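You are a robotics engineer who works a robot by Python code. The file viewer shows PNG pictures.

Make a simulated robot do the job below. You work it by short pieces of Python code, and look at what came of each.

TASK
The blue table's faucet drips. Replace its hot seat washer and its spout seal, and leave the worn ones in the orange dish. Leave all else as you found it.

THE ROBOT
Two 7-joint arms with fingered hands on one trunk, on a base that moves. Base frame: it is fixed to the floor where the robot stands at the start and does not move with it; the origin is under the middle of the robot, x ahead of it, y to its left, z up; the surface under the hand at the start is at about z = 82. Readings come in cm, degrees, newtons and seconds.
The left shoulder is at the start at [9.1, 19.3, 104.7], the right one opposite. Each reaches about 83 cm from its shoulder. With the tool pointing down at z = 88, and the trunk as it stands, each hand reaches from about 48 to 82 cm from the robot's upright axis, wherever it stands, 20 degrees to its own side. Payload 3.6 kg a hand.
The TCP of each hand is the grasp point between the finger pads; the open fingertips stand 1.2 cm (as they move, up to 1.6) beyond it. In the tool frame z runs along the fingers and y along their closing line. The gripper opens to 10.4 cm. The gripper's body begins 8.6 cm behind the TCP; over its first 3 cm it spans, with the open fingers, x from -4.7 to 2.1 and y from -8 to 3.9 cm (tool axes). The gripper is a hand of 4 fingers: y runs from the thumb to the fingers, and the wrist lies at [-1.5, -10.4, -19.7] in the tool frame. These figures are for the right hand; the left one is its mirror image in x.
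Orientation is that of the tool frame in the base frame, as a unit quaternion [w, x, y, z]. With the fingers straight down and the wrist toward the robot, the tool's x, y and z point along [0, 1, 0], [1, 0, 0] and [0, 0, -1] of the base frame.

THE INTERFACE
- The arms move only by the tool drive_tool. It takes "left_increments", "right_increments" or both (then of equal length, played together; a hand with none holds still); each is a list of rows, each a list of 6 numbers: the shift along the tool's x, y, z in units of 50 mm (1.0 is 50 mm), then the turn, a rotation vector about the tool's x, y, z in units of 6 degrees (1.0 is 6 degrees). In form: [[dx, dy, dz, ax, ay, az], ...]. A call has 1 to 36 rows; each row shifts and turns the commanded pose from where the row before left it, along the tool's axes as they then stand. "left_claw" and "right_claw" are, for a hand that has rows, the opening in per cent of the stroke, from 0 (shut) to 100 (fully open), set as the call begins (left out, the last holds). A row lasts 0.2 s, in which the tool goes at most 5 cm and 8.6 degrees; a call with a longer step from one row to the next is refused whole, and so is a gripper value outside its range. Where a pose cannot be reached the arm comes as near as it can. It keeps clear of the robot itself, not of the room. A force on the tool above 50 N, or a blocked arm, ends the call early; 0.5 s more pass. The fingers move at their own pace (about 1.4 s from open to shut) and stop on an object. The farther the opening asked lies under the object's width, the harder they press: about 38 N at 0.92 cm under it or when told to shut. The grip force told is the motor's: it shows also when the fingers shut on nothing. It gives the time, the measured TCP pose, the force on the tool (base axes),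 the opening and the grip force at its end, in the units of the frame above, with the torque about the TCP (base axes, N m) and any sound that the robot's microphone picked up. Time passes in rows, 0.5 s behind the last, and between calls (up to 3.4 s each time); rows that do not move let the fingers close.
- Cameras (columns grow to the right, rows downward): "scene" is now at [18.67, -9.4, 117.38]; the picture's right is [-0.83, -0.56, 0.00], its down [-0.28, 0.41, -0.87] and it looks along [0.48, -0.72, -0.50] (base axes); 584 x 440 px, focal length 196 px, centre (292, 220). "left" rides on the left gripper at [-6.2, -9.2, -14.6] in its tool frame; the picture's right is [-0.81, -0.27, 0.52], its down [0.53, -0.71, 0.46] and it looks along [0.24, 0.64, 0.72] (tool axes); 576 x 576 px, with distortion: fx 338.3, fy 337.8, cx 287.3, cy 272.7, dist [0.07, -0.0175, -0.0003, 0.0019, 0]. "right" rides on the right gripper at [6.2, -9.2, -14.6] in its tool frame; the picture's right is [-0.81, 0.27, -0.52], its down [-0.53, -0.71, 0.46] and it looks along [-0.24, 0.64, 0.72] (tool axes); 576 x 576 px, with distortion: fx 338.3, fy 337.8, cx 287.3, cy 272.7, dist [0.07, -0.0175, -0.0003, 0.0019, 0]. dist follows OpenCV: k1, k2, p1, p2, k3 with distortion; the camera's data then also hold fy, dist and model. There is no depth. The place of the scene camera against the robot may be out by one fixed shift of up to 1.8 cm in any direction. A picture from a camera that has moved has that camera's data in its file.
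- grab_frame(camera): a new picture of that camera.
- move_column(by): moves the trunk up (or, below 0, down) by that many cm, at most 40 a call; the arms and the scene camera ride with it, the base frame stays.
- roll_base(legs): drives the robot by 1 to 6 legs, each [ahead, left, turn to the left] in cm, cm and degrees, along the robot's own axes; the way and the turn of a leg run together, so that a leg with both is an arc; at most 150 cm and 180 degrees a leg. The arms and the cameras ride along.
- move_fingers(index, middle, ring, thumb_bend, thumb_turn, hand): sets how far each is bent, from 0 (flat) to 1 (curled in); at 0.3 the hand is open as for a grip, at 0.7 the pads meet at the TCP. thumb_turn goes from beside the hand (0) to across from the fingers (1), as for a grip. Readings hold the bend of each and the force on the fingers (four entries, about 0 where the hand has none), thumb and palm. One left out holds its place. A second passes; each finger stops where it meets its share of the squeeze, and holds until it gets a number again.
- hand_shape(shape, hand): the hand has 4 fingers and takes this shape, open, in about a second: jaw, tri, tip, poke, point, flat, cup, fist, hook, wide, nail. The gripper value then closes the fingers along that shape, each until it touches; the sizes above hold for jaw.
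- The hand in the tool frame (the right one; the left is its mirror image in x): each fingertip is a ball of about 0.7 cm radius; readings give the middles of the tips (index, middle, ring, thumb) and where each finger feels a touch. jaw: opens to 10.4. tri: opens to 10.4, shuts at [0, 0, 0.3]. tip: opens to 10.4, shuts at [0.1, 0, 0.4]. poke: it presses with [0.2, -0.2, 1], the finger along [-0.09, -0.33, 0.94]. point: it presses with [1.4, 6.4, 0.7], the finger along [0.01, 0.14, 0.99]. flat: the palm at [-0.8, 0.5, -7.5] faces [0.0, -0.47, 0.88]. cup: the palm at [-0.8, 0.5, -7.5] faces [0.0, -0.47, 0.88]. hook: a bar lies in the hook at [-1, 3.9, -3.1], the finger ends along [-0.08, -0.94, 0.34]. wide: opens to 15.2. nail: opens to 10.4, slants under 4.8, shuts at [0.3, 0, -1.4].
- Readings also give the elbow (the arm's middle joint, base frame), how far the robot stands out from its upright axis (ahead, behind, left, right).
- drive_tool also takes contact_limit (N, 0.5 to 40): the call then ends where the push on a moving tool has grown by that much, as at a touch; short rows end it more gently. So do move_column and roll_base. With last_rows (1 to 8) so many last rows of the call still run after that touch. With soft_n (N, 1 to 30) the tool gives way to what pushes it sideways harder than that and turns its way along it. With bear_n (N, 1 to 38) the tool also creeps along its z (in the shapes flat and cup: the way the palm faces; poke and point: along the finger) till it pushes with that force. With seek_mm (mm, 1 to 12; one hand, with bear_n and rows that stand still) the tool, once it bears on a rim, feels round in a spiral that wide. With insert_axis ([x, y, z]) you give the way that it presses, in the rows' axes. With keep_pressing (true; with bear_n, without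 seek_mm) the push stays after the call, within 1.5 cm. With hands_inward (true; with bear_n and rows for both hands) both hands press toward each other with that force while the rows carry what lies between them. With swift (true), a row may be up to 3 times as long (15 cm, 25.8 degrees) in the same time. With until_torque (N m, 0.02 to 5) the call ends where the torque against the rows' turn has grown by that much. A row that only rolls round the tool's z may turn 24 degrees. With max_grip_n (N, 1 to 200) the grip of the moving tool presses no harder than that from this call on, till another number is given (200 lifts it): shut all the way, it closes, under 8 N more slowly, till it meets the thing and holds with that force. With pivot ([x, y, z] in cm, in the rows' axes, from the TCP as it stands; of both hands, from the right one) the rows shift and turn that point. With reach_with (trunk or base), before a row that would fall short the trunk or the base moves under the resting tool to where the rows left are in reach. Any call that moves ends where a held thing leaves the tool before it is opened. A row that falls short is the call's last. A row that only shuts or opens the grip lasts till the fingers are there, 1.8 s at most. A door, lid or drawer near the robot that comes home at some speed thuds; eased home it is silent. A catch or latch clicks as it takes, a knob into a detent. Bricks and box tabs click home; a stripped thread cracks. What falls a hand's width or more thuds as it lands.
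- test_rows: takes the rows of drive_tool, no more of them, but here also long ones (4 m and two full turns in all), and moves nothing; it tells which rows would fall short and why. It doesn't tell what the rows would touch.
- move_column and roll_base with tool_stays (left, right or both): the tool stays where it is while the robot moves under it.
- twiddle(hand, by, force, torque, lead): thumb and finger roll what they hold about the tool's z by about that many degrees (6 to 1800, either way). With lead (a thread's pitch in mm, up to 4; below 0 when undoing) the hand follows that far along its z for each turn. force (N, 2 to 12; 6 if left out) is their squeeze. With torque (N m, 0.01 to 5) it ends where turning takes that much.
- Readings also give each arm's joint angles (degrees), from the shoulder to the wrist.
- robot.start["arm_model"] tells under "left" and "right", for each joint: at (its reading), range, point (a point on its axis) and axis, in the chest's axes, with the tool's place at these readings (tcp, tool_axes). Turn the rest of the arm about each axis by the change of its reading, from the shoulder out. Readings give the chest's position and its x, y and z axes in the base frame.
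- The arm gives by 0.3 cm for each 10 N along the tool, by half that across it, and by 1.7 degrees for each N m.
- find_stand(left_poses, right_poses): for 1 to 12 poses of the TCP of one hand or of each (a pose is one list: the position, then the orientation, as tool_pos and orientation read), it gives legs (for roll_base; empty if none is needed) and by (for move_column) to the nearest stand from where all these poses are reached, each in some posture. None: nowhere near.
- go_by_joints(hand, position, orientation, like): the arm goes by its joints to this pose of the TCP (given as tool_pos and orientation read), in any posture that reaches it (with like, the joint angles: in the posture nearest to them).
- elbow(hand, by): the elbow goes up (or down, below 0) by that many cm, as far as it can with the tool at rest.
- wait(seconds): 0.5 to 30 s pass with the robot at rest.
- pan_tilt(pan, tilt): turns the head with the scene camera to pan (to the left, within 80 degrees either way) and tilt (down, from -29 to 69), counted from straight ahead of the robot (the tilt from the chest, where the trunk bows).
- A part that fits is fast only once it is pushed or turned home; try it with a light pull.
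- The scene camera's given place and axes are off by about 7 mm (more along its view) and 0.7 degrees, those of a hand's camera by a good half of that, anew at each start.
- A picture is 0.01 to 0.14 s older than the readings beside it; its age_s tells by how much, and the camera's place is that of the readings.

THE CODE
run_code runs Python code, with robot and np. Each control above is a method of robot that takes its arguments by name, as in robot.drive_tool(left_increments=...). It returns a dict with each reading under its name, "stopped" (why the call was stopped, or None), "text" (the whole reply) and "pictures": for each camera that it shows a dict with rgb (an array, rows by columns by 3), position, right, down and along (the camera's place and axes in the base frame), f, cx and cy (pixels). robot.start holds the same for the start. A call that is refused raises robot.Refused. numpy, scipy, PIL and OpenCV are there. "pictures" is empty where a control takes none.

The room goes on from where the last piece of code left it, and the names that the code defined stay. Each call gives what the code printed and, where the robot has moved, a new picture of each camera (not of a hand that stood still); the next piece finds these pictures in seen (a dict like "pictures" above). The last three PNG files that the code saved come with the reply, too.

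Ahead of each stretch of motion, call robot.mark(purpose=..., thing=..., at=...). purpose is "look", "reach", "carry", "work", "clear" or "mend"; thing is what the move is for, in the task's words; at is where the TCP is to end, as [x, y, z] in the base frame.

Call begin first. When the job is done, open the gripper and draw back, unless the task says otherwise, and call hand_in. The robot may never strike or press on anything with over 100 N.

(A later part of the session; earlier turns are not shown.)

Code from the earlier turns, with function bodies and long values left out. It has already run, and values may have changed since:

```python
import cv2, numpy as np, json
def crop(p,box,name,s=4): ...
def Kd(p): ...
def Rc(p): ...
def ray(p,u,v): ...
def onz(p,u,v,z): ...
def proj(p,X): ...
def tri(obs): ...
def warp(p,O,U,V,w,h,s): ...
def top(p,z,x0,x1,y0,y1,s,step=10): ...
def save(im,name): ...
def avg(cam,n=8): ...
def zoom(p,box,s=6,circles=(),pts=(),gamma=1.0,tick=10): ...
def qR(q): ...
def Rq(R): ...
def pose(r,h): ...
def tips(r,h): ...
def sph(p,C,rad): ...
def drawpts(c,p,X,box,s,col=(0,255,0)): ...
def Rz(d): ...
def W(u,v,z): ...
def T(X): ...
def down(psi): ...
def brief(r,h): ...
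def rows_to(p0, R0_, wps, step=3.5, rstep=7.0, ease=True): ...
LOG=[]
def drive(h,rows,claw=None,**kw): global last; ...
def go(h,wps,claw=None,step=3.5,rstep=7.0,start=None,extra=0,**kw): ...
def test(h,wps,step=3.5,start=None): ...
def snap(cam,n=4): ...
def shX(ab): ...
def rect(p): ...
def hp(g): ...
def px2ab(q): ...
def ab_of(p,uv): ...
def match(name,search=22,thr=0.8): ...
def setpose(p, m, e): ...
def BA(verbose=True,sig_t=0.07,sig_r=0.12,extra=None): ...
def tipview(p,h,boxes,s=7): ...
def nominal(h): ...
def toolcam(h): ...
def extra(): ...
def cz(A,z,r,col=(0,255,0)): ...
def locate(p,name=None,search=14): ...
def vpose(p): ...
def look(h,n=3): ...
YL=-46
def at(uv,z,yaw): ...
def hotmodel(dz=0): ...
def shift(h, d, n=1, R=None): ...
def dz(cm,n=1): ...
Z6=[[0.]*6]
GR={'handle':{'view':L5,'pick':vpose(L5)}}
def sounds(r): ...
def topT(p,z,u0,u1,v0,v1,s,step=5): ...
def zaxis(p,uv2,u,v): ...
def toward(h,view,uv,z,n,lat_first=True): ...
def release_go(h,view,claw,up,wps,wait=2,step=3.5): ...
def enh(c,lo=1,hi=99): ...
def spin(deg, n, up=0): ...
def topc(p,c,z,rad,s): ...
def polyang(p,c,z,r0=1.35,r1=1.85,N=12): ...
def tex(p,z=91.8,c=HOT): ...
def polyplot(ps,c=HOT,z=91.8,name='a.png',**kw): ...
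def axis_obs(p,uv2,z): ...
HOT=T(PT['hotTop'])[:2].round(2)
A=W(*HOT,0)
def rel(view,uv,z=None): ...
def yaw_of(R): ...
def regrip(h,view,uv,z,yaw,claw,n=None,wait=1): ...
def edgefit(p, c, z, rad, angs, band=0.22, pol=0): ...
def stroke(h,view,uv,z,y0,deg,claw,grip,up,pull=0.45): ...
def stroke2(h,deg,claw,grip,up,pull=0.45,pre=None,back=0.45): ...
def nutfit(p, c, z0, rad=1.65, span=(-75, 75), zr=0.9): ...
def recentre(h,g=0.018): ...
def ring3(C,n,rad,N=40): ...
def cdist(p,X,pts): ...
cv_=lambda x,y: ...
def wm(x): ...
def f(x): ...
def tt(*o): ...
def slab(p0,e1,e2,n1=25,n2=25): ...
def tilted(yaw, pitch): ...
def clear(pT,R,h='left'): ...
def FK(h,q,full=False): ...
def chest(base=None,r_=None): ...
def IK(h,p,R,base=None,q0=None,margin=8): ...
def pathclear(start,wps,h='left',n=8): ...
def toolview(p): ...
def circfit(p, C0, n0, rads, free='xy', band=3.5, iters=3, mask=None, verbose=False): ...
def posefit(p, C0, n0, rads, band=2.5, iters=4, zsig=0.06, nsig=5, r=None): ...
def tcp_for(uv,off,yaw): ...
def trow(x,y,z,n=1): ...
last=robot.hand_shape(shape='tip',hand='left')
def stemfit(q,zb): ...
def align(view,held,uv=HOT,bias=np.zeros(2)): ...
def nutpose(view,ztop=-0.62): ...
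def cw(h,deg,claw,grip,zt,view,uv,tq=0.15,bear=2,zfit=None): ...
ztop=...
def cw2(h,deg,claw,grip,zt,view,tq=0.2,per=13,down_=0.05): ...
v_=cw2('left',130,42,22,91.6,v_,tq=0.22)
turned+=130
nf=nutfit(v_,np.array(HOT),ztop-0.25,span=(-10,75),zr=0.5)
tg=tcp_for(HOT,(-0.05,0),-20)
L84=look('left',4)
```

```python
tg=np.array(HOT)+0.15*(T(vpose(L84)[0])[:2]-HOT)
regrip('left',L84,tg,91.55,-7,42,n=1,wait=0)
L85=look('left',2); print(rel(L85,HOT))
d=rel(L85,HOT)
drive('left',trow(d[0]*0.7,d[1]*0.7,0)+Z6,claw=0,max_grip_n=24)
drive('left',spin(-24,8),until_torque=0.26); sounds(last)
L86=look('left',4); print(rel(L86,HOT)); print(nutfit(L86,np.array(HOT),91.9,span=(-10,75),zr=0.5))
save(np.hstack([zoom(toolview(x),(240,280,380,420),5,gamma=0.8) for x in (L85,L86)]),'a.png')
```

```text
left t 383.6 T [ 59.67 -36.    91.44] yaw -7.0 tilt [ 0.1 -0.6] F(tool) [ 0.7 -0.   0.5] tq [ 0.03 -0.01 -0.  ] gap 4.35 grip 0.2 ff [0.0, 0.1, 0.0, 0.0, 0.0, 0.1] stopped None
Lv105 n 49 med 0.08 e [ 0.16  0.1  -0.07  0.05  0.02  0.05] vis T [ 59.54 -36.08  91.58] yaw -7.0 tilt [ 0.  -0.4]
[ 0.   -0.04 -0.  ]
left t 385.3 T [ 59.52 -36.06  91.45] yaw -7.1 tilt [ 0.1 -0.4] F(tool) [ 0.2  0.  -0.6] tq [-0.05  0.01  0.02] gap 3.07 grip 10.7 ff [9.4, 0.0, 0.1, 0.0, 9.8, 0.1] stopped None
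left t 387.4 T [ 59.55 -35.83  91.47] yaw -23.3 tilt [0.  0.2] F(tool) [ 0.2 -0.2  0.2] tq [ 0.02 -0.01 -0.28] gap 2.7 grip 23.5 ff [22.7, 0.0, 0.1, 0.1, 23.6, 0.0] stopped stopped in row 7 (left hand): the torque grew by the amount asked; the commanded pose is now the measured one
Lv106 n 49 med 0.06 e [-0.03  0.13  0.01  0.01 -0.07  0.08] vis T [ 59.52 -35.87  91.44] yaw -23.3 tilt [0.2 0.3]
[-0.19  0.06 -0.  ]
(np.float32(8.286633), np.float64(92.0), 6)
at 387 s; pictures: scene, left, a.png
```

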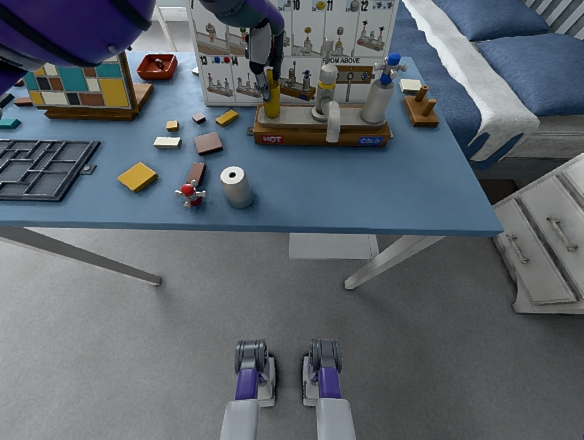

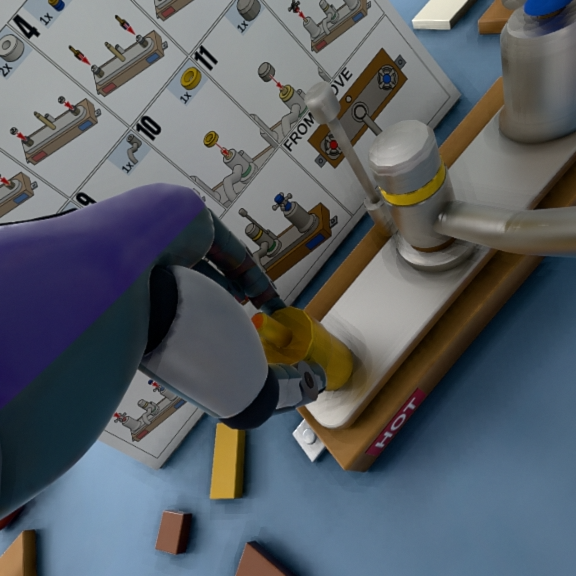

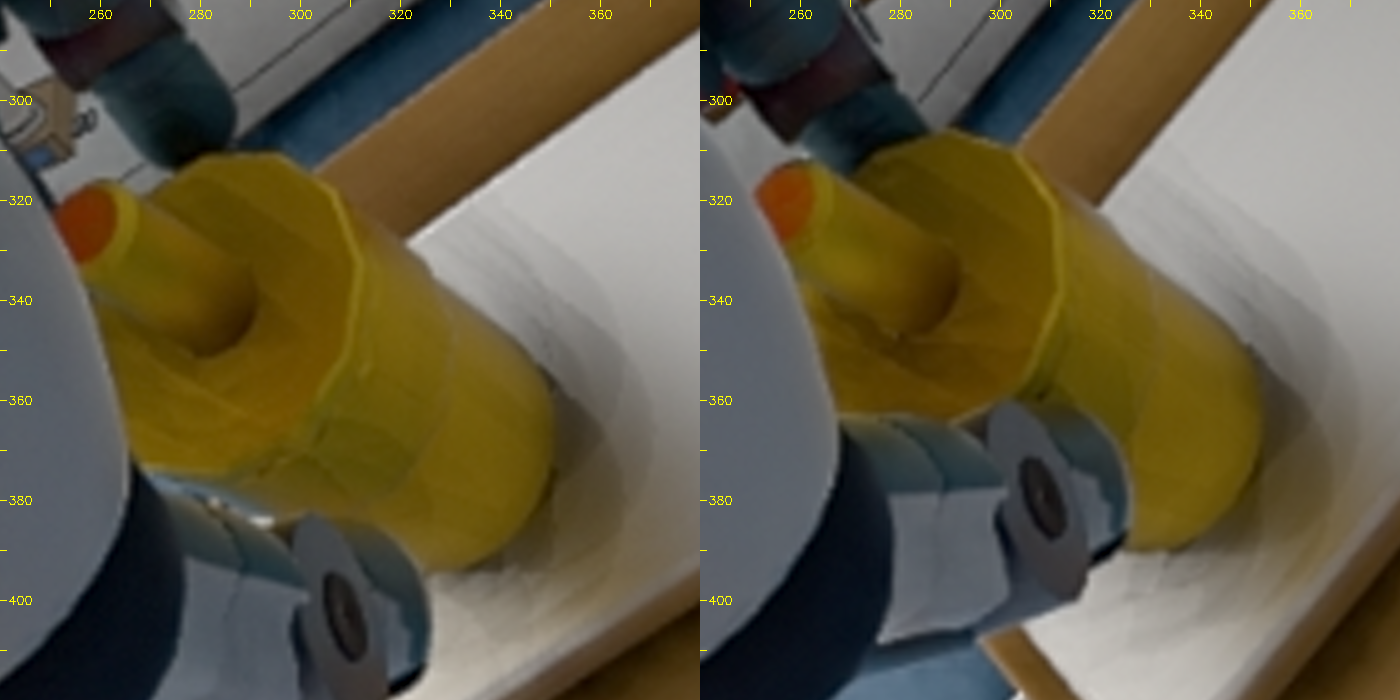

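```python
robot.mark(purpose="reach",thing="chrome cover of the hot valve",at=[float(x) for x in W(41.9,-30.8,86.9)])
release_go('left',L86,54,5.3,[at((54,-34.5),97.0,-32),at((44,-31.3),93.5,YL),at((41.9,-30.8),90.0,YL)],wait=2)
L87=look('left')
c0=np.array([41.8,-30.8])
for zt in (87.85,87.95):
    C,e,n=circfit(L87,W(*c0,zt),[0,0,1],[(0.62,0,None)],band=4); print(T(C).round(2),e,n)
C2,e,n=circfit(L87,W(*c0,82.0),[0,0,1],[(2.3,0,[(-40,80)])],band=4); print(T(C2).round(2),e,n)
q=proj(L87,W(*c0,86))
save(zoom(L87,(q[0]-70,q[1]-70,q[0]+70,q[1]+70),5,gamma=0.8,circles=[(C,0.62),(C,1.85),(C2,2.3)]),'a.png')
```

```text
left t 391.2 T [ 41.84 -30.82  90.06] yaw -46.0 tilt [ 0.1 -0.1] F(tool) [ 0.2 -0.1 -0.6] tq [0.02 0.01 0.02] gap 5.61 grip 0.0 ff [0.1, 0.0, 0.0, 0.1, 0.0, 0.1] stopped None
Lv107 n 39 med 0.05 e [-0.02  0.02 -0.02  0.05 -0.02 -0.01] vis T [ 41.89 -30.82  90.11] yaw -46.0 tilt [ 0.1 -0. ]
[ 42.1  -30.81  87.85] 0.53 72
[ 42.03 -30.81  87.95] 0.59 72
[ 41.88 -30.86  82.  ] 0.28 21
at 391 s; pictures: scene, left, a.png
```

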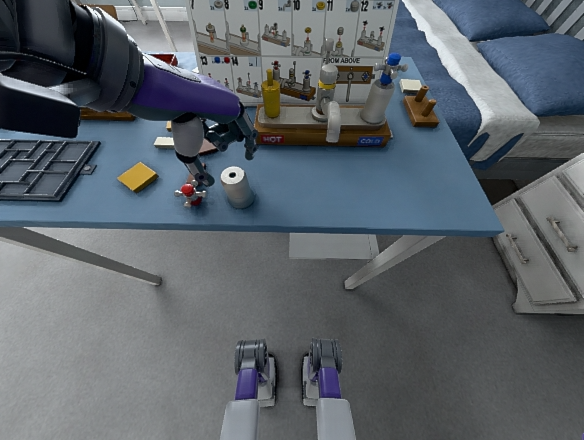

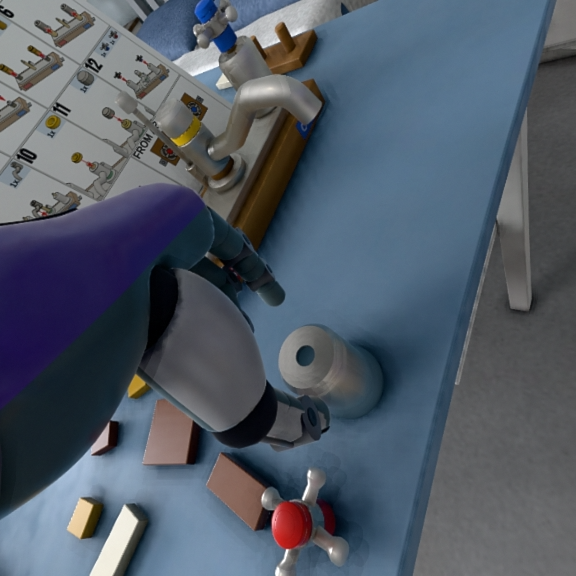

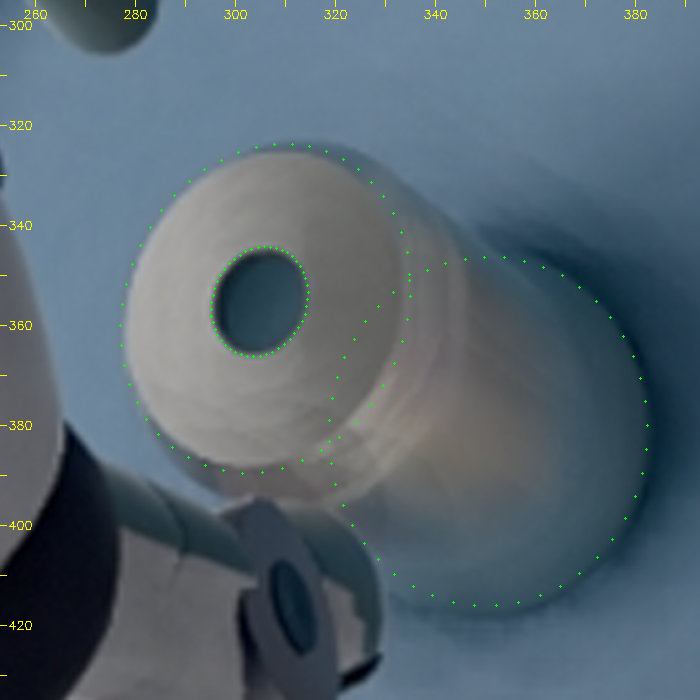

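```python
cc=np.array([41.88,-30.83]); tg=tcp_for(cc,(-0.08,-0.03),YL)
drive('left',toward('left',L87,tg,86.95,3))
L88=look('left',2); d=rel(L88,cc); print(d)
drive('left',trow((d[0]+0.05)*0.7,d[1]*0.7,0)+Z6*3,claw=0,max_grip_n=18)
L89=look('left',2); print(rel(L89,cc))
```

```text
left t 392.2 T [ 41.96 -30.68  86.82] yaw -46.1 tilt [-0.1 -0.1] F(tool) [ 0.3  0.1 -0.2] tq [0.03 0.01 0.02] gap 5.61 grip 0.1 ff [0.1, 0.0, 0.0, 0.1, 0.0, 0.0] stopped None
Lv108 n 28 med 0.06 e [-0.06 -0.06 -0.03  0.01 -0.1  -0.03] vis T [ 41.86 -30.7   86.81] yaw -46.0 tilt [ 0. -0.]
[-0.08  0.11  0.  ]
left t 394.2 T [ 41.91 -30.92  86.78] yaw -45.9 tilt [-0.1 -0.2] F(tool) [ 0.1 -0.5 -0.9] tq [ 0.01 -0.04 -0.01] gap 3.38 grip 18.2 ff [16.4, 0.0, 0.0, 0.0, 16.4, 0.0] stopped None
Lv109 n 28 med 0.07 e [ 0.01 -0.06  0.07 -0.07  0.03 -0.02] vis T [ 41.94 -30.77  86.85] yaw -46.1 tilt [-0.1 -0. ]
[-0.09  0.    0.  ]
at 394 s; pictures: scene, left
```

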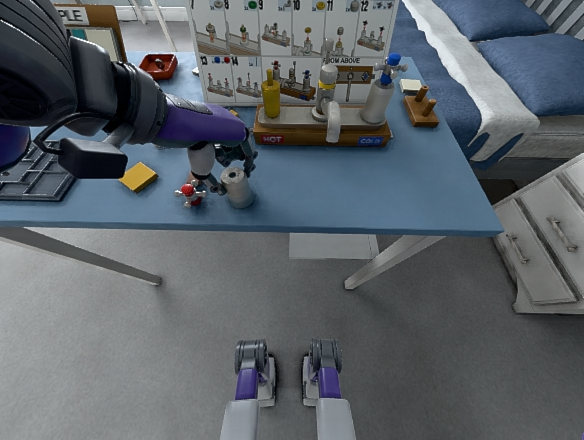

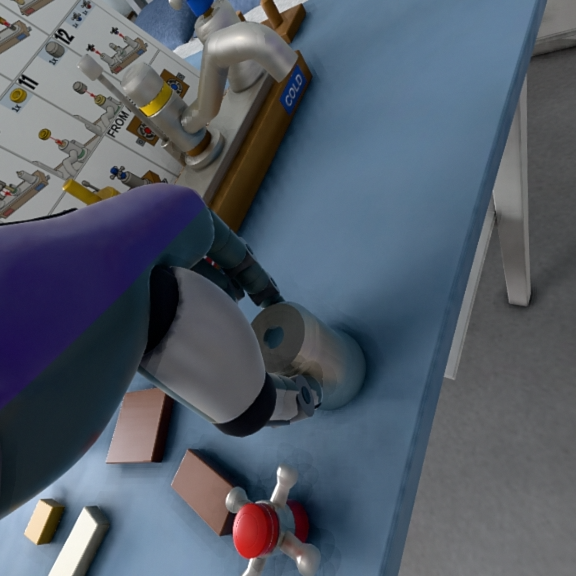

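```python
robot.mark(purpose="carry",thing="chrome cover of the hot valve",at=[float(x) for x in W(*HOT,91.25)])
p,R=vpose(L89); t=T(p); tg=tcp_for(HOT,(-0.09,0),YL)
go('left',[at(t[:2],90,YL),at((45,-31.7),98.0,YL),at((54,-34.5),100.8,YL),at(tg,100.3,YL)],start=(p,R))
L90=look('left'); print(rel(L90,HOT))
def covpose(view,zb):
    tv=toolview(view)
    a=circfit(tv,[-0.05,0,zb-6.15],[0,0,1],[(0.6,0,None)],band=4)
    b=circfit(tv,[-0.05,0,zb],[0,0,1],[(2.3,0,[(-30,90)])],band=4)
    return tv,a,b
ims=[]
for v2,zb in ((GR['esc']['held'],4.87),(L89,4.85),(L90,4.85)):
    tv,a,b=covpose(v2,zb); print(a,b)
    ims.append(zoom(tv,(245,290,375,420),4,gamma=0.8,circles=[(a[0],0.6),(b[0],2.3)]))
save(np.hstack(ims),'a.png')
```

```text
left t 396.7 T [ 59.6  -36.16 100.42] yaw -46.1 tilt [-0.1 -0.1] F(tool) [-0.7 -0.4  0.6] tq [-0.02 -0.   -0.03] gap 3.37 grip 18.0 ff [16.3, 0.0, 0.0, 0.1, 16.3, 0.0] stopped None
Lv110 n 67 med 0.06 e [-0.01  0.04 -0.1  -0.02  0.15 -0.03] vis T [ 59.57 -36.21 100.38] yaw -46.1 tilt [-0.1  0.1]
[ 0.05 -0.15  0.  ]
(array([-0.08845109, -0.05594778, -1.28      ]), 0.31, 63) (array([-0.10742668, -0.19343609,  4.87      ]), 0.22, 23)
(array([ 0.00190665, -0.01195277, -1.3       ]), 0.44, 70) (array([-0.07920195, -0.007623  ,  4.85      ]), 0.31, 23)
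(array([-1.08320851e-03, -3.17891203e-03, -1.30000000e+00]), 0.38, 66) (array([-0.07292085, -0.13645025,  4.85      ]), 0.35, 22)
at 397 s; pictures: scene, left, a.png
```

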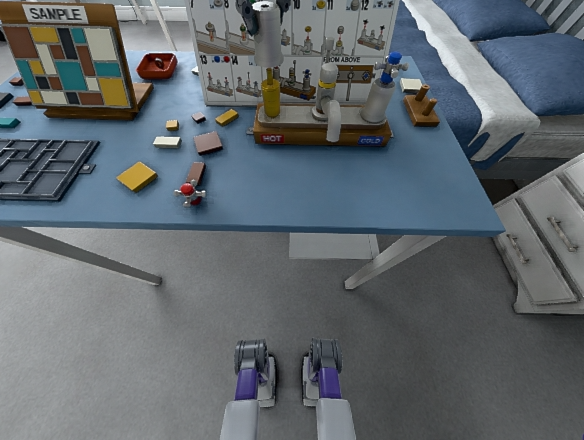

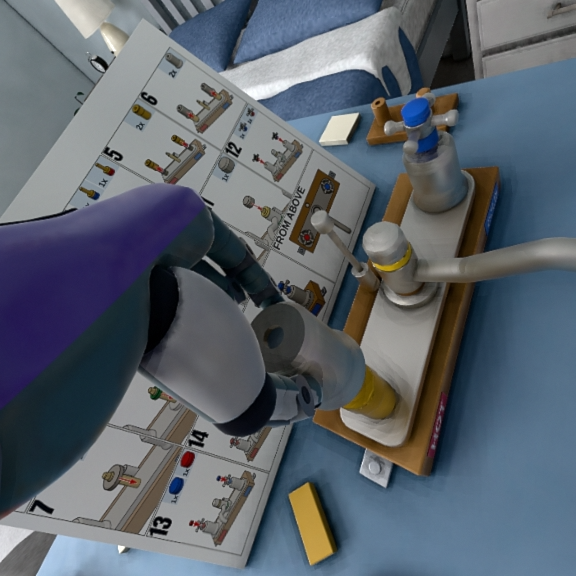

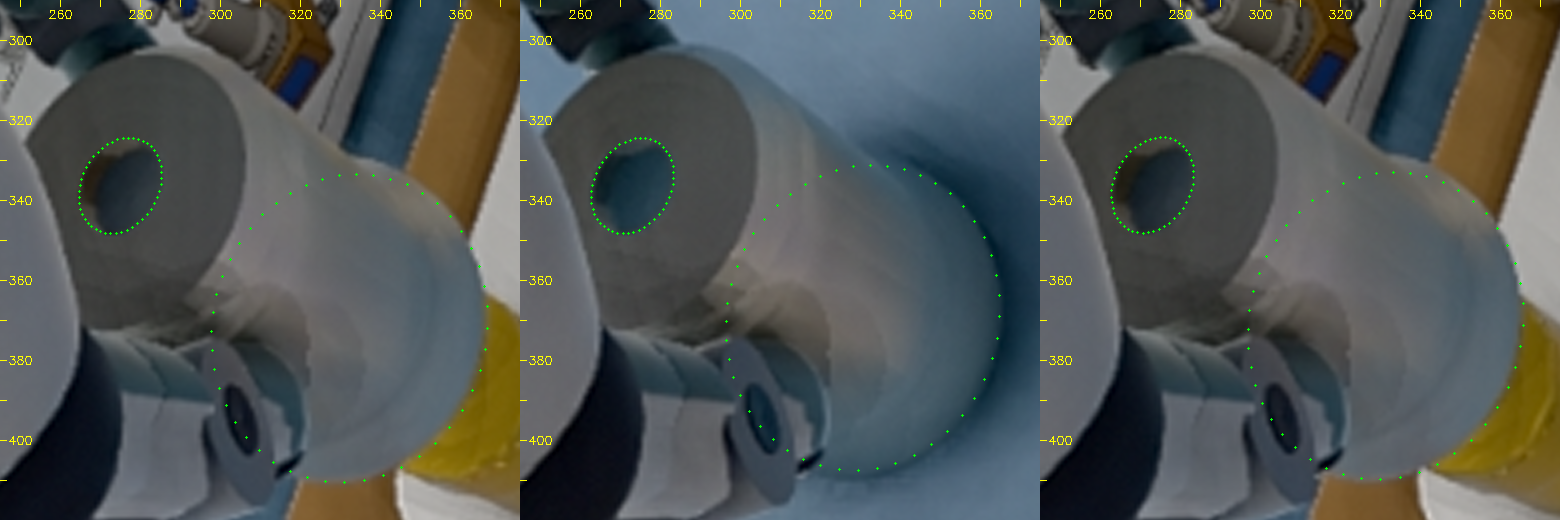

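```python
drive('left',trow(0.04,-0.1,1.0)+trow(0,0,2.0,2)); 
L91=look('left',2); d=rel(L91,HOT); print(d)
```

```text
left t 397.6 T [ 59.5  -36.04  97.38] yaw -46.0 tilt [-0.1 -0.2] F(tool) [0.4 0.1 0.4] tq [ 0.03 -0.01  0.02] gap 3.37 grip 18.5 ff [16.3, 0.0, 0.0, 0.1, 16.2, 0.0] stopped None
Lv111 n 71 med 0.07 e [ 0.04 -0.02  0.1   0.03  0.09  0.01] vis T [ 59.57 -35.96  97.44] yaw -46.0 tilt [-0.  -0.1]
[-0.13  0.03  0.  ]
at 398 s; pictures: scene, left
```

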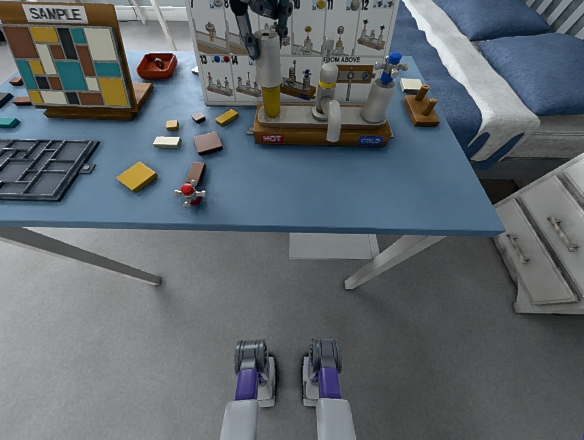

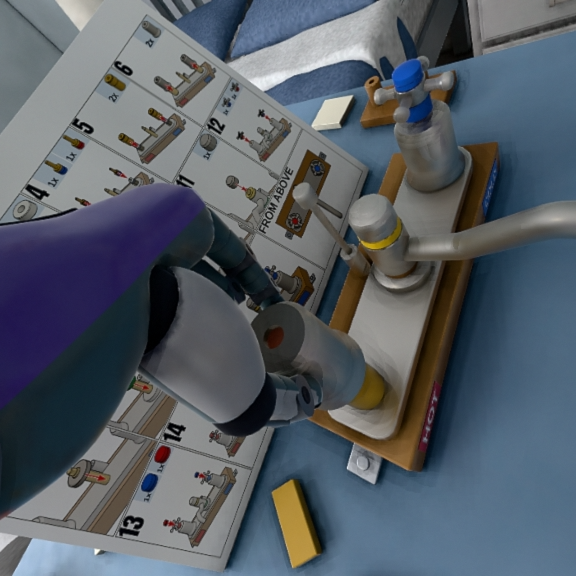

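```python
drive('left',trow(-0.07,0.02,0.3)+trow(0,0,6.2,13),contact_limit=4); sounds(last)
L92=look('left',2); d=rel(L92,HOT); print(d)
ims=[]
for p in (GR['esc']['view'],L92):
    q=proj(p,W(*HOT,89.5))
    ims.append(zoom(p,(q[0]-65,q[1]-65,q[0]+65,q[1]+65),5,gamma=0.8,circles=[cz(A,86.4,2.4)]))
save(np.hstack(ims),'a.png')
```

```text
left t 398.9 T [ 59.53 -36.12  96.87] yaw -46.0 tilt [ 0.1 -0.1] F(tool) [0.9 0.1 0.9] tq [0.02 0.01 0.01] gap 3.36 grip 18.4 ff [16.6, 0.1, 0.0, 0.0, 16.4, 0.0] stopped stopped in row 4 (left hand): the force on the tool changed by as much as was asked; the commanded pose now lies on the row's line, as far along as the tool got
Lv112 n 72 med 0.07 e [ 0.09  0.03 -0.05  0.02 -0.03 -0.04] vis T [ 59.39 -36.06  96.77] yaw -46.1 tilt [ 0.  -0.1]
[0.07 0.08 0.  ]
at 399 s; pictures: scene, left, a.png
```

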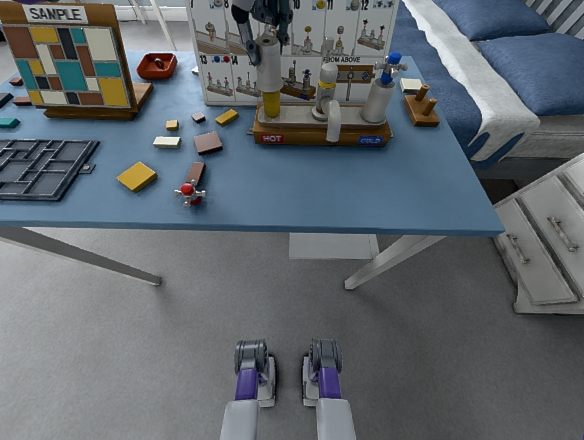

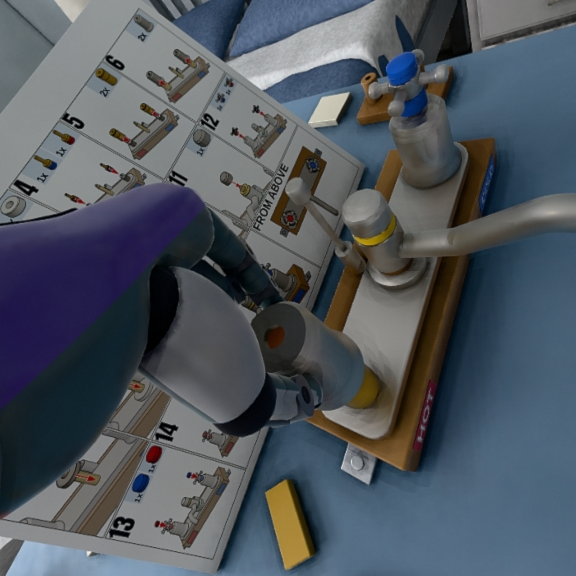

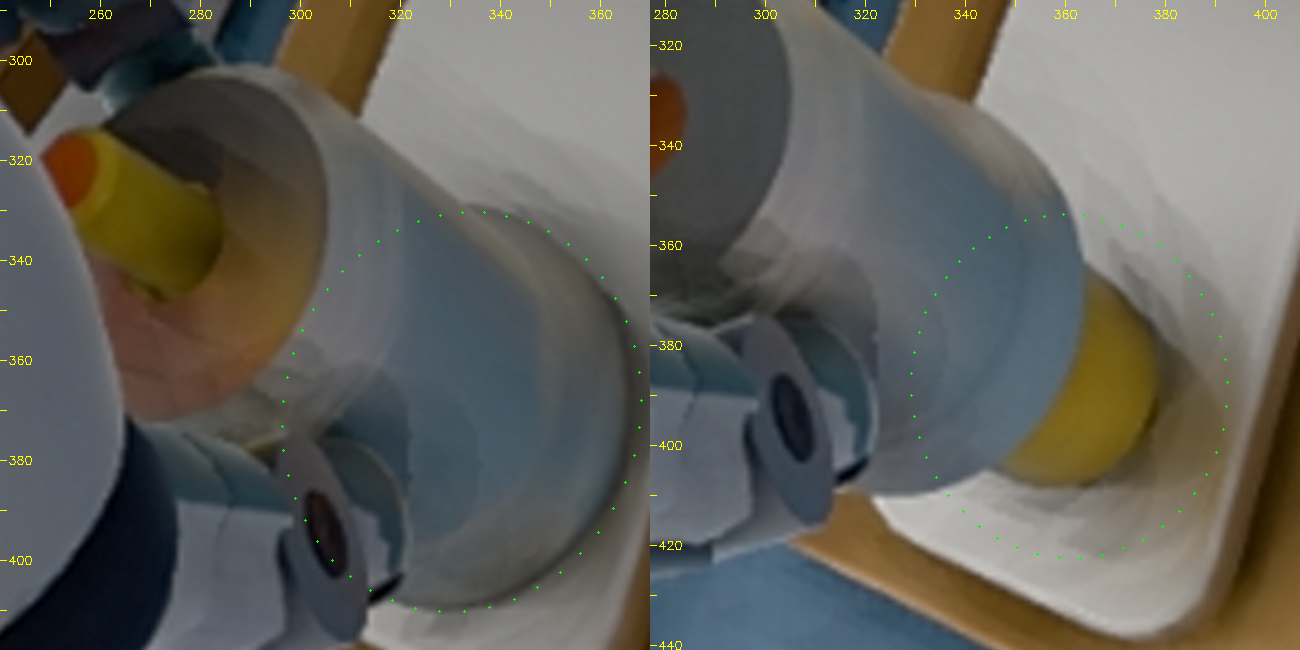

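```python
ims=[]
for v2,zb in ((GR['esc']['view'],4.8),(L91,4.8),(L92,4.8)):
    tv=toolview(v2)
    for rad in (2.3,2.35,2.4):
        b=circfit(tv,[0,0,zb],[0,0,1],[(rad,0,[(-85,110)])],band=3); print(rad,b[0].round(2),b[1:],'HOT',rel(v2,HOT)[:2])
    b=circfit(tv,[0,0,zb],[0,0,1],[(2.35,0,[(-85,110)])],band=3)
    ims.append(zoom(tv,(290,320,380,420),6,gamma=0.8,circles=[(b[0],2.35)]))
save(np.hstack(ims),'a.png')
```

```text
2.3 [-0.03 -0.17  4.8 ] (0.5, 39) HOT [-0.14 -0.08]
2.35 [-0.08  0.01  4.8 ] (0.4, 34) HOT [-0.14 -0.08]
2.4 [-0.03  0.05  4.8 ] (0.41, 35) HOT [-0.14 -0.08]
2.3 [-0.08 -0.13  4.8 ] (0.49, 37) HOT [-0.13  0.03]
2.35 [-0.05 -0.08  4.8 ] (0.37, 36) HOT [-0.13  0.03]
2.4 [ 0.01 -0.03  4.8 ] (0.45, 37) HOT [-0.13  0.03]
2.3 [-0.02 -0.12  4.8 ] (0.47, 38) HOT [0.07 0.08]
2.35 [ 0.03 -0.05  4.8 ] (0.35, 39) HOT [0.07 0.08]
2.4 [ 0.07 -0.01  4.8 ] (0.48, 40) HOT [0.07 0.08]
at 399 s; pictures: a.png
```

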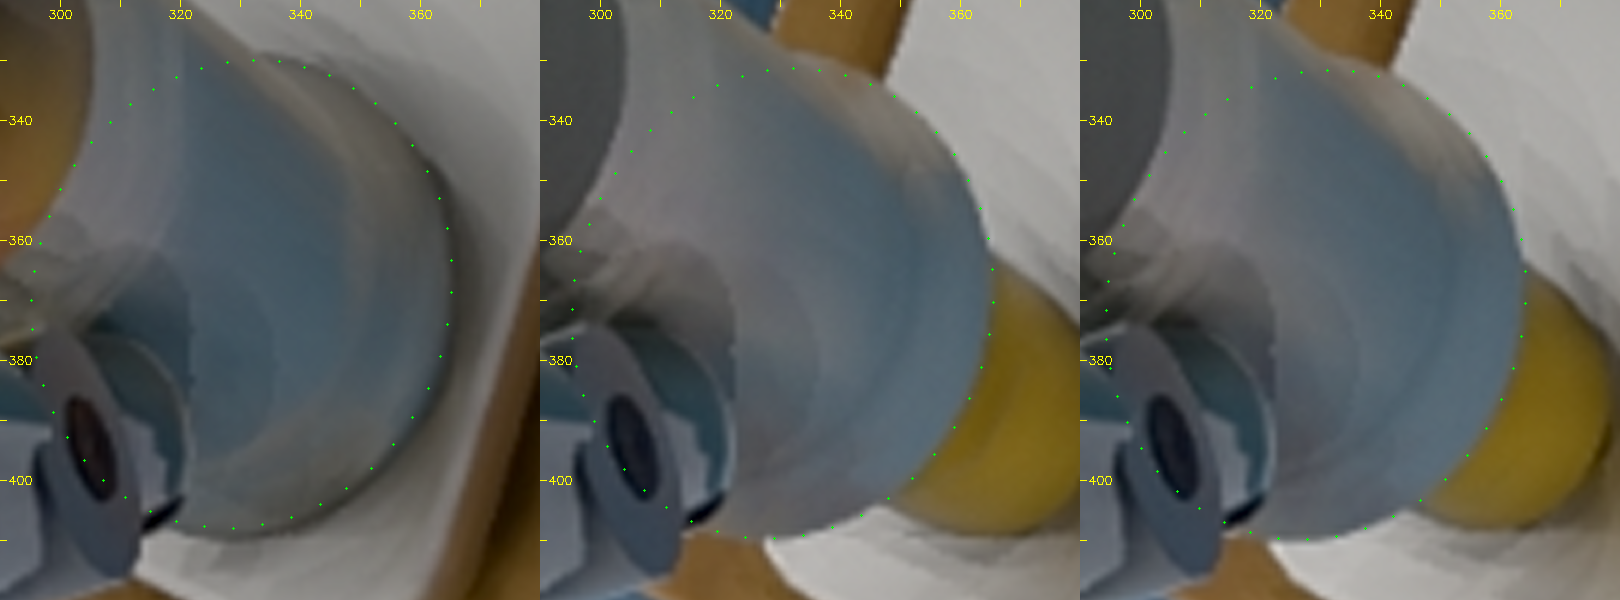

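```python
drive('left',trow(0.08,0.11,0.0)+trow(0,0,0.4,2)+trow(0,0,5.5,11),contact_limit=4); sounds(last)
L93=look('left',2); d=rel(L93,HOT); print(d)
ims=[]
for p in (GR['esc']['view'],L93):
    q=proj(p,W(*HOT,89.5))
    ims.append(zoom(p,(q[0]-65,q[1]-65,q[0]+65,q[1]+65),5,gamma=0.8,circles=[cz(A,86.4,2.4)]))
save(np.hstack(ims),'a.png')
```

```text
left t 402.5 T [ 59.61 -36.    91.26] yaw -46.0 tilt [-0.1 -0.2] F(tool) [ 0.6  0.9 -0.7] tq [-0.01 -0.01 -0.01] gap 3.36 grip 17.9 ff [16.8, 0.1, 0.0, 0.1, 16.8, 0.0] stopped stopped in row 14 (left hand): the force on the tool changed by as much as was asked; the commanded pose now lies on the row's line, as far along as the tool got
Lv113 n 53 med 0.04 e [-0.04  0.1   0.03  0.07  0.06  0.02] vis T [ 59.58 -35.99  91.18] yaw -46.1 tilt [-0. -0.]
[-0.11  0.    0.  ]
at 402 s; pictures: scene, left, a.png
```

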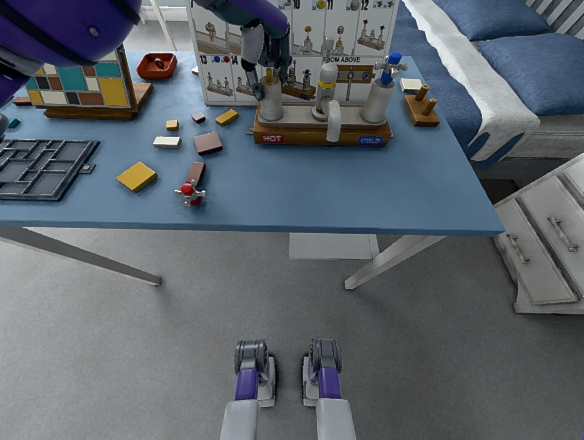

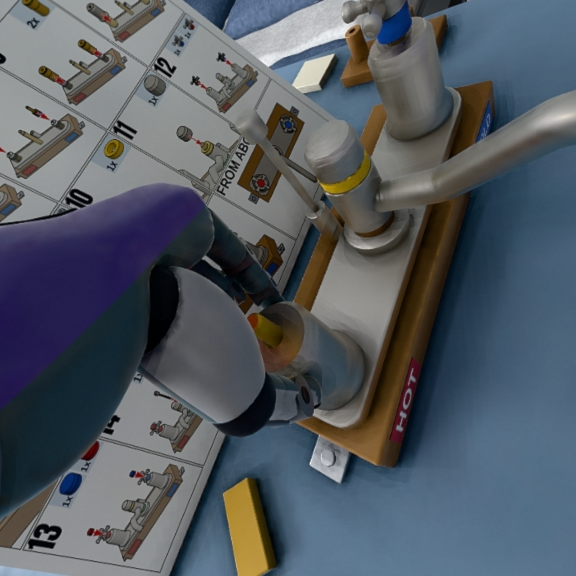

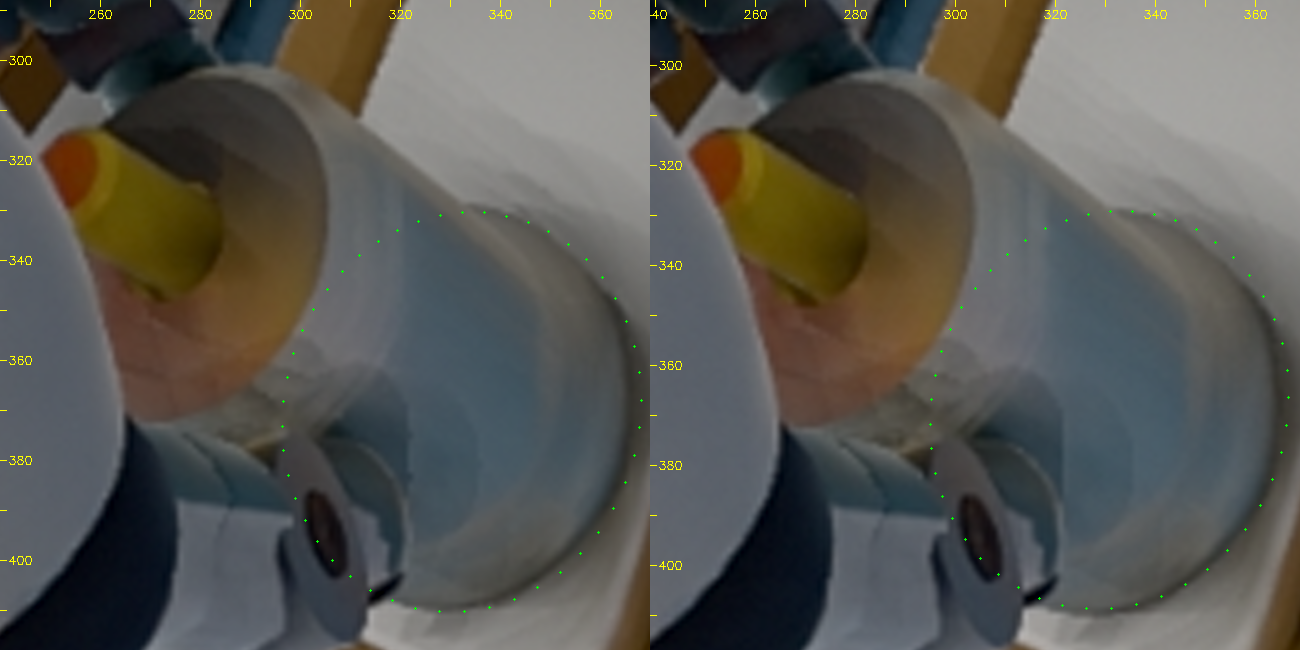

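```python
robot.mark(purpose="work",thing="chrome cover of the hot valve",at=[float(x) for x in W(*HOT,91.2)])
drive('left',Z6*4,bear_n=10); sounds(last)
L94=look('left',2)
t0=GR['esc']['view']['read']['clock']
for r in LOG:
    if t0-1<=r['clock']<=t0+8: brief(r,'left'); sounds(r)
t0=GR['handle']['view']['read']['clock']
for r in LOG:
    if t0-1<=r['clock']<=t0+8: brief(r,'left'); sounds(r)
ims=[]
for p in (L93,L94):
    q=proj(p,W(*HOT,89.5))
    ims.append(zoom(p,(q[0]-65,q[1]-65,q[0]+65,q[1]+65),5,gamma=0.8,circles=[cz(A,86.4,2.4)]))
save(np.hstack(ims),'a.png')
```

```text
left t 403.6 T [ 59.62 -36.07  91.16] yaw -46.0 tilt [ 0.2 -0.2] F(tool) [ 0.1 -1.3 -8.3] tq [ 0.    0.01 -0.02] gap 3.39 grip 18.1 ff [17.1, 0.0, 0.0, 0.0, 18.1, 0.1] stopped None
Lv114 n 52 med 0.05 e [-0.08 -0.02  0.03  0.05 -0.06  0.05] vis T [ 59.57 -35.99  91.1 ] yaw -46.1 tilt [ 0.2 -0.2]
left t 31.2 T [ 59.8  -36.06  91.22] yaw -46.0 tilt [ 0.1 -0.1] F(tool) [-0.7  0.6  1. ] tq [ 0.01 -0.01 -0.  ] gap 3.29 grip 17.6 ff [16.0, 0.0, 0.0, 0.0, 16.1, 0.0] stopped None
left t 35.8 T [ 59.78 -36.2  100.7 ] yaw -46.0 tilt [ 0.1 -0.2] F(tool) [-0.2 -0.2  0.5] tq [ 0.01 -0.    0.01] gap 3.24 grip 17.9 ff [16.5, 0.1, 0.0, 0.0, 16.5, 0.0] stopped None
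left t 37.9 T [ 42.09 -30.77  87.87] yaw -46.0 tilt [-0.   0.3] F(tool) [-0.   0.   0.4] tq [-0.01 -0.02  0.02] gap 3.24 grip 18.1 ff [16.3, 0.0, 0.0, 0.1, 16.3, 0.0] stopped None
left t 13.8 T [ 59.75 -36.03  94.96] yaw -45.9 tilt [0.1 0.1] F(tool) [ 0.2  0.9 -0.6] tq [-0.01  0.    0.03] gap 1.74 grip 12.0 ff [10.9, 0.0, 0.0, 0.0, 10.7, 0.1] stopped None
left t 15.1 T [ 59.73 -36.19  95.01] yaw -45.9 tilt [-0.2  0.1] F(tool) [ 0.3 -0.5  0.1] tq [ 0.02  0.01 -0.02] gap 1.66 grip 11.5 ff [10.6, 0.0, 0.0, 0.0, 10.5, 0.1] stopped stopped in row 3 (left hand): the force on the tool changed by as much as was asked; the commanded pose now lies on the row's line, as far along as the tool got
>> heard: pop
left t 18.3 T [ 59.8  -36.2   99.29] yaw -45.9 tilt [-0.2  0.1] F(tool) [-0.6 -1.  -0.1] tq [ 0.01 -0.    0.02] gap 1.37 grip 25.1 ff [22.0, 0.1, 0.0, 0.0, 21.9, 0.1] stopped None
left t 20.7 T [ 41.32 -22.72  84.97] yaw -46.0 tilt [-0.1 -0.4] F(tool) [0.2 0.6 0.2] tq [ 0.01  0.02 -0.03] gap 1.36 grip 15.3 ff [13.5, 0.1, 0.0, 0.0, 13.6, 0.0] stopped None
at 404 s; pictures: scene, a.png
```

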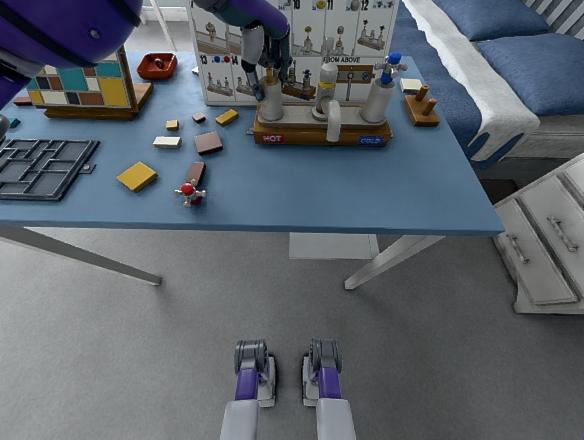

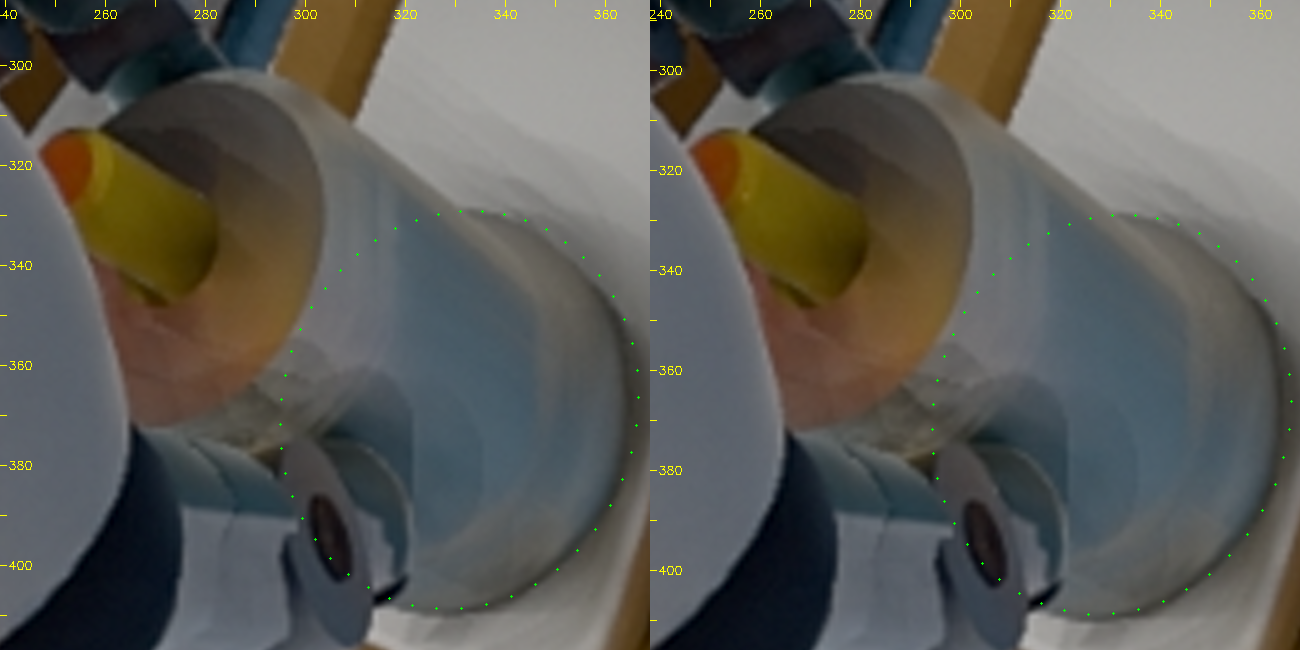

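```python
robot.mark(purpose="reach",thing="hot handle",at=[float(x) for x in W(41.44,-22.56,84.0)])
release_go('left',L94,54,5.6,[at((54,-32.5),96.5,YL),at((43.5,-24),91.5,YL),at((41.42,-22.56),87.6,YL)],wait=2)
L95=look('left')
c0=np.array([41.35,-22.55])
q=proj(L95,W(*c0,84.5))
save(zoom(L95,(q[0]-70,q[1]-70,q[0]+70,q[1]+70),5,gamma=0.8,circles=[(W(*c0,85.55),1.1)]),'a.png')
save(np.hstack([zoom(toolview(x),(235,280,375,420),4,gamma=0.8) for x in (GR['handle']['view'],GR['handle']['held'],GR['handle']['put'])]),'b.png')
save(np.hstack([topc(L95,c0,z,4,60) for z in (84.3,85.55)]),'c.png')
```

```text
left t 408.6 T [ 41.55 -22.5   87.21] yaw -46.0 tilt [-0.3 -0.3] F(tool) [ 0.1 -0.1  0.5] tq [0.01 0.02 0.02] gap 5.62 grip 0.0 ff [0.0, 0.0, 0.0, 0.1, 0.0, 0.0] stopped None
Lv115 n 33 med 0.07 e [ 0.04 -0.01 -0.03 -0.04  0.    0.06] vis T [ 41.58 -22.42  87.25] yaw -46.0 tilt [-0.1 -0.2]
at 409 s; pictures: scene, left, a.png, b.png, c.png
```

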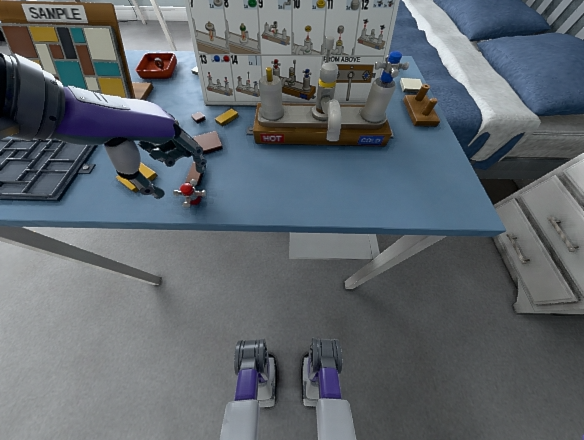

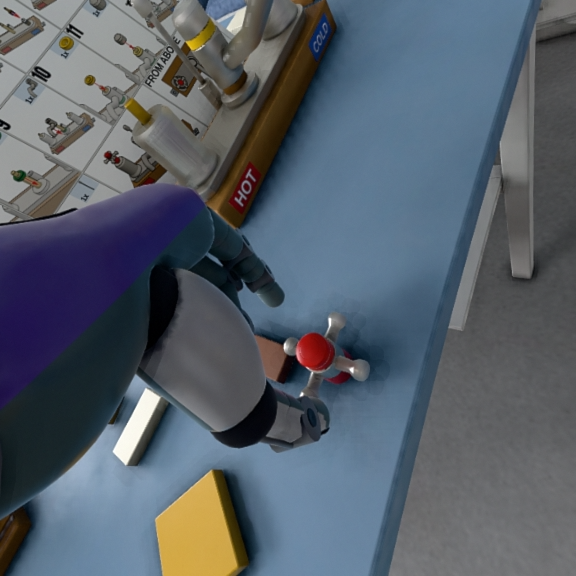

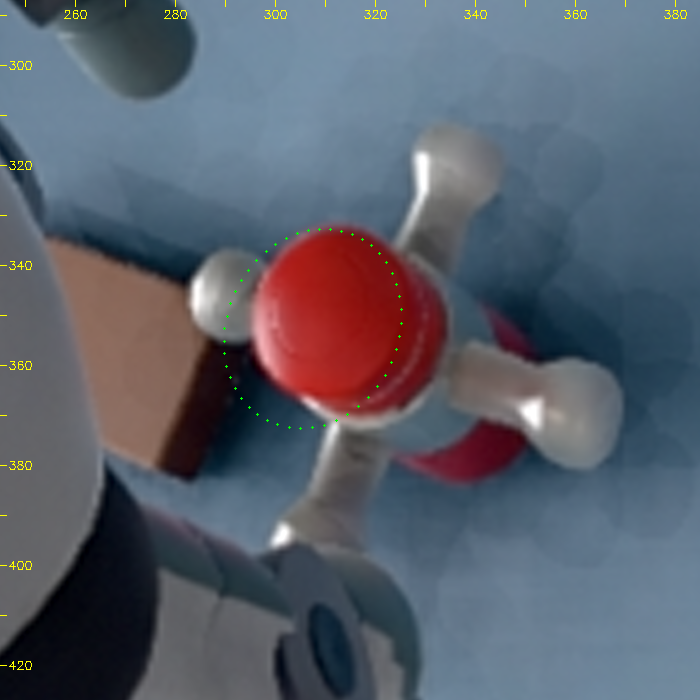

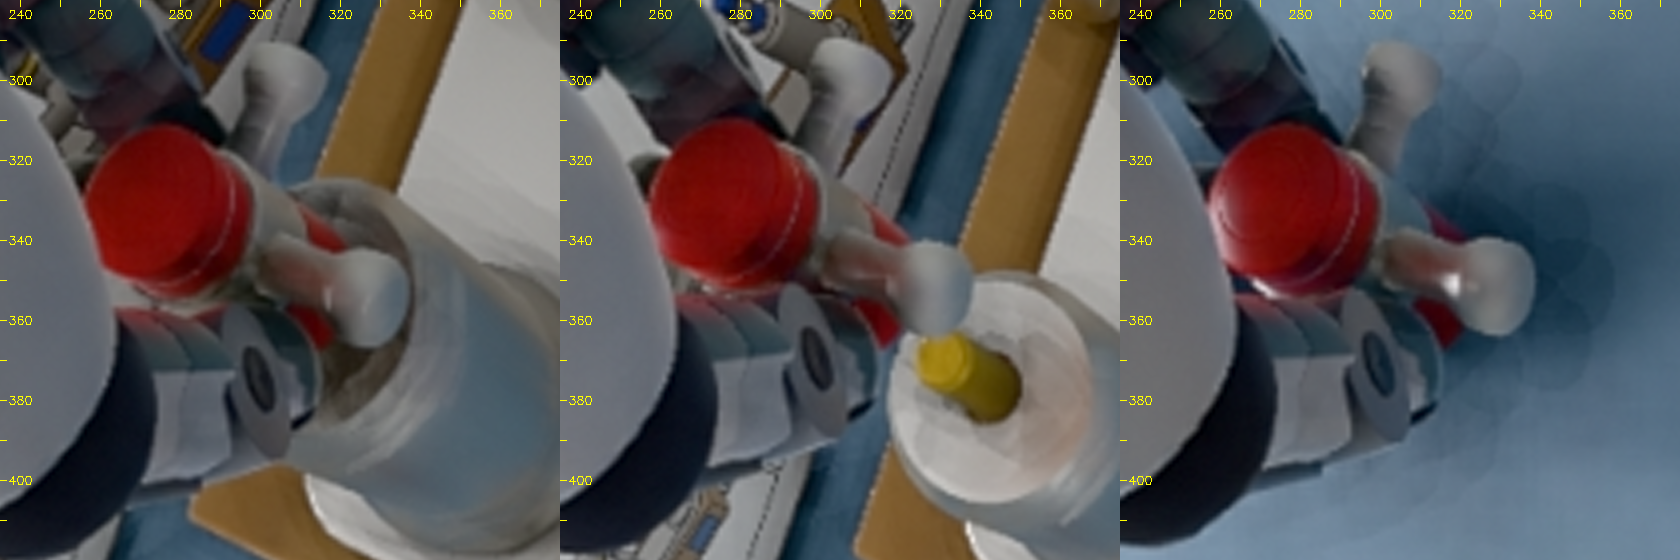

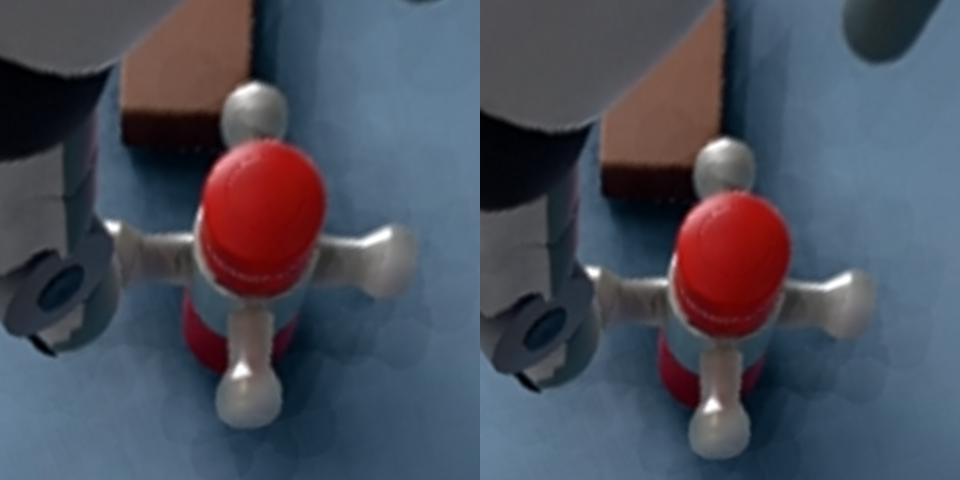

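```python
for r_ in (0.9,0.95,1.0):
    C,e,n=circfit(L95,W(41.2,-22.77,85.6),[0,0,1],[(r_,0,[(110,320)])],band=3); print(r_,T(C).round(2),e,n)
for r_ in (1.0,1.05,1.1):
    C2,e,n=circfit(L95,W(41.3,-22.7,82.0),[0,0,1],[(r_,0,[(30,110),(-60,-25)])],band=3); print(r_,T(C2).round(2),e,n)
q=proj(L95,W(*c0,84.5))
save(zoom(L95,(q[0]-50,q[1]-50,q[0]+50,q[1]+50),7,gamma=0.8,circles=[(C,0.95),(C2,1.05)]),'a.png')
v2=GR['handle']['view']; print(rel(v2,HOT,96.48))
for x in (GR['handle']['view'],GR['handle']['held'],GR['handle']['put']):
    print(circfit(toolview(x),[-0.1,-0.1,-1.6],[0,0,1],[(0.95,0,[(110,320)])],band=3))
```

```text
0.9 [ 41.22 -22.71  85.6 ] 0.42 42
0.95 [ 41.15 -22.72  85.6 ] 0.28 42
1.0 [ 41.07 -22.7   85.6 ] 0.55 42
1.0 [ 41.12 -22.79  82.  ] 0.42 21
1.05 [ 41.21 -22.78  82.  ] 0.24 23
1.1 [ 41.27 -22.8   82.  ] 0.37 24
[-0.15 -0.09 -1.61]
(array([-0.25208429,  0.11289861, -1.6       ]), 0.25, 41)
(array([-0.21225654, -0.09758839, -1.6       ]), 0.78, 32)
(array([-0.27166507,  0.16019809, -1.6       ]), 0.21, 41)
at 409 s; pictures: a.png
```

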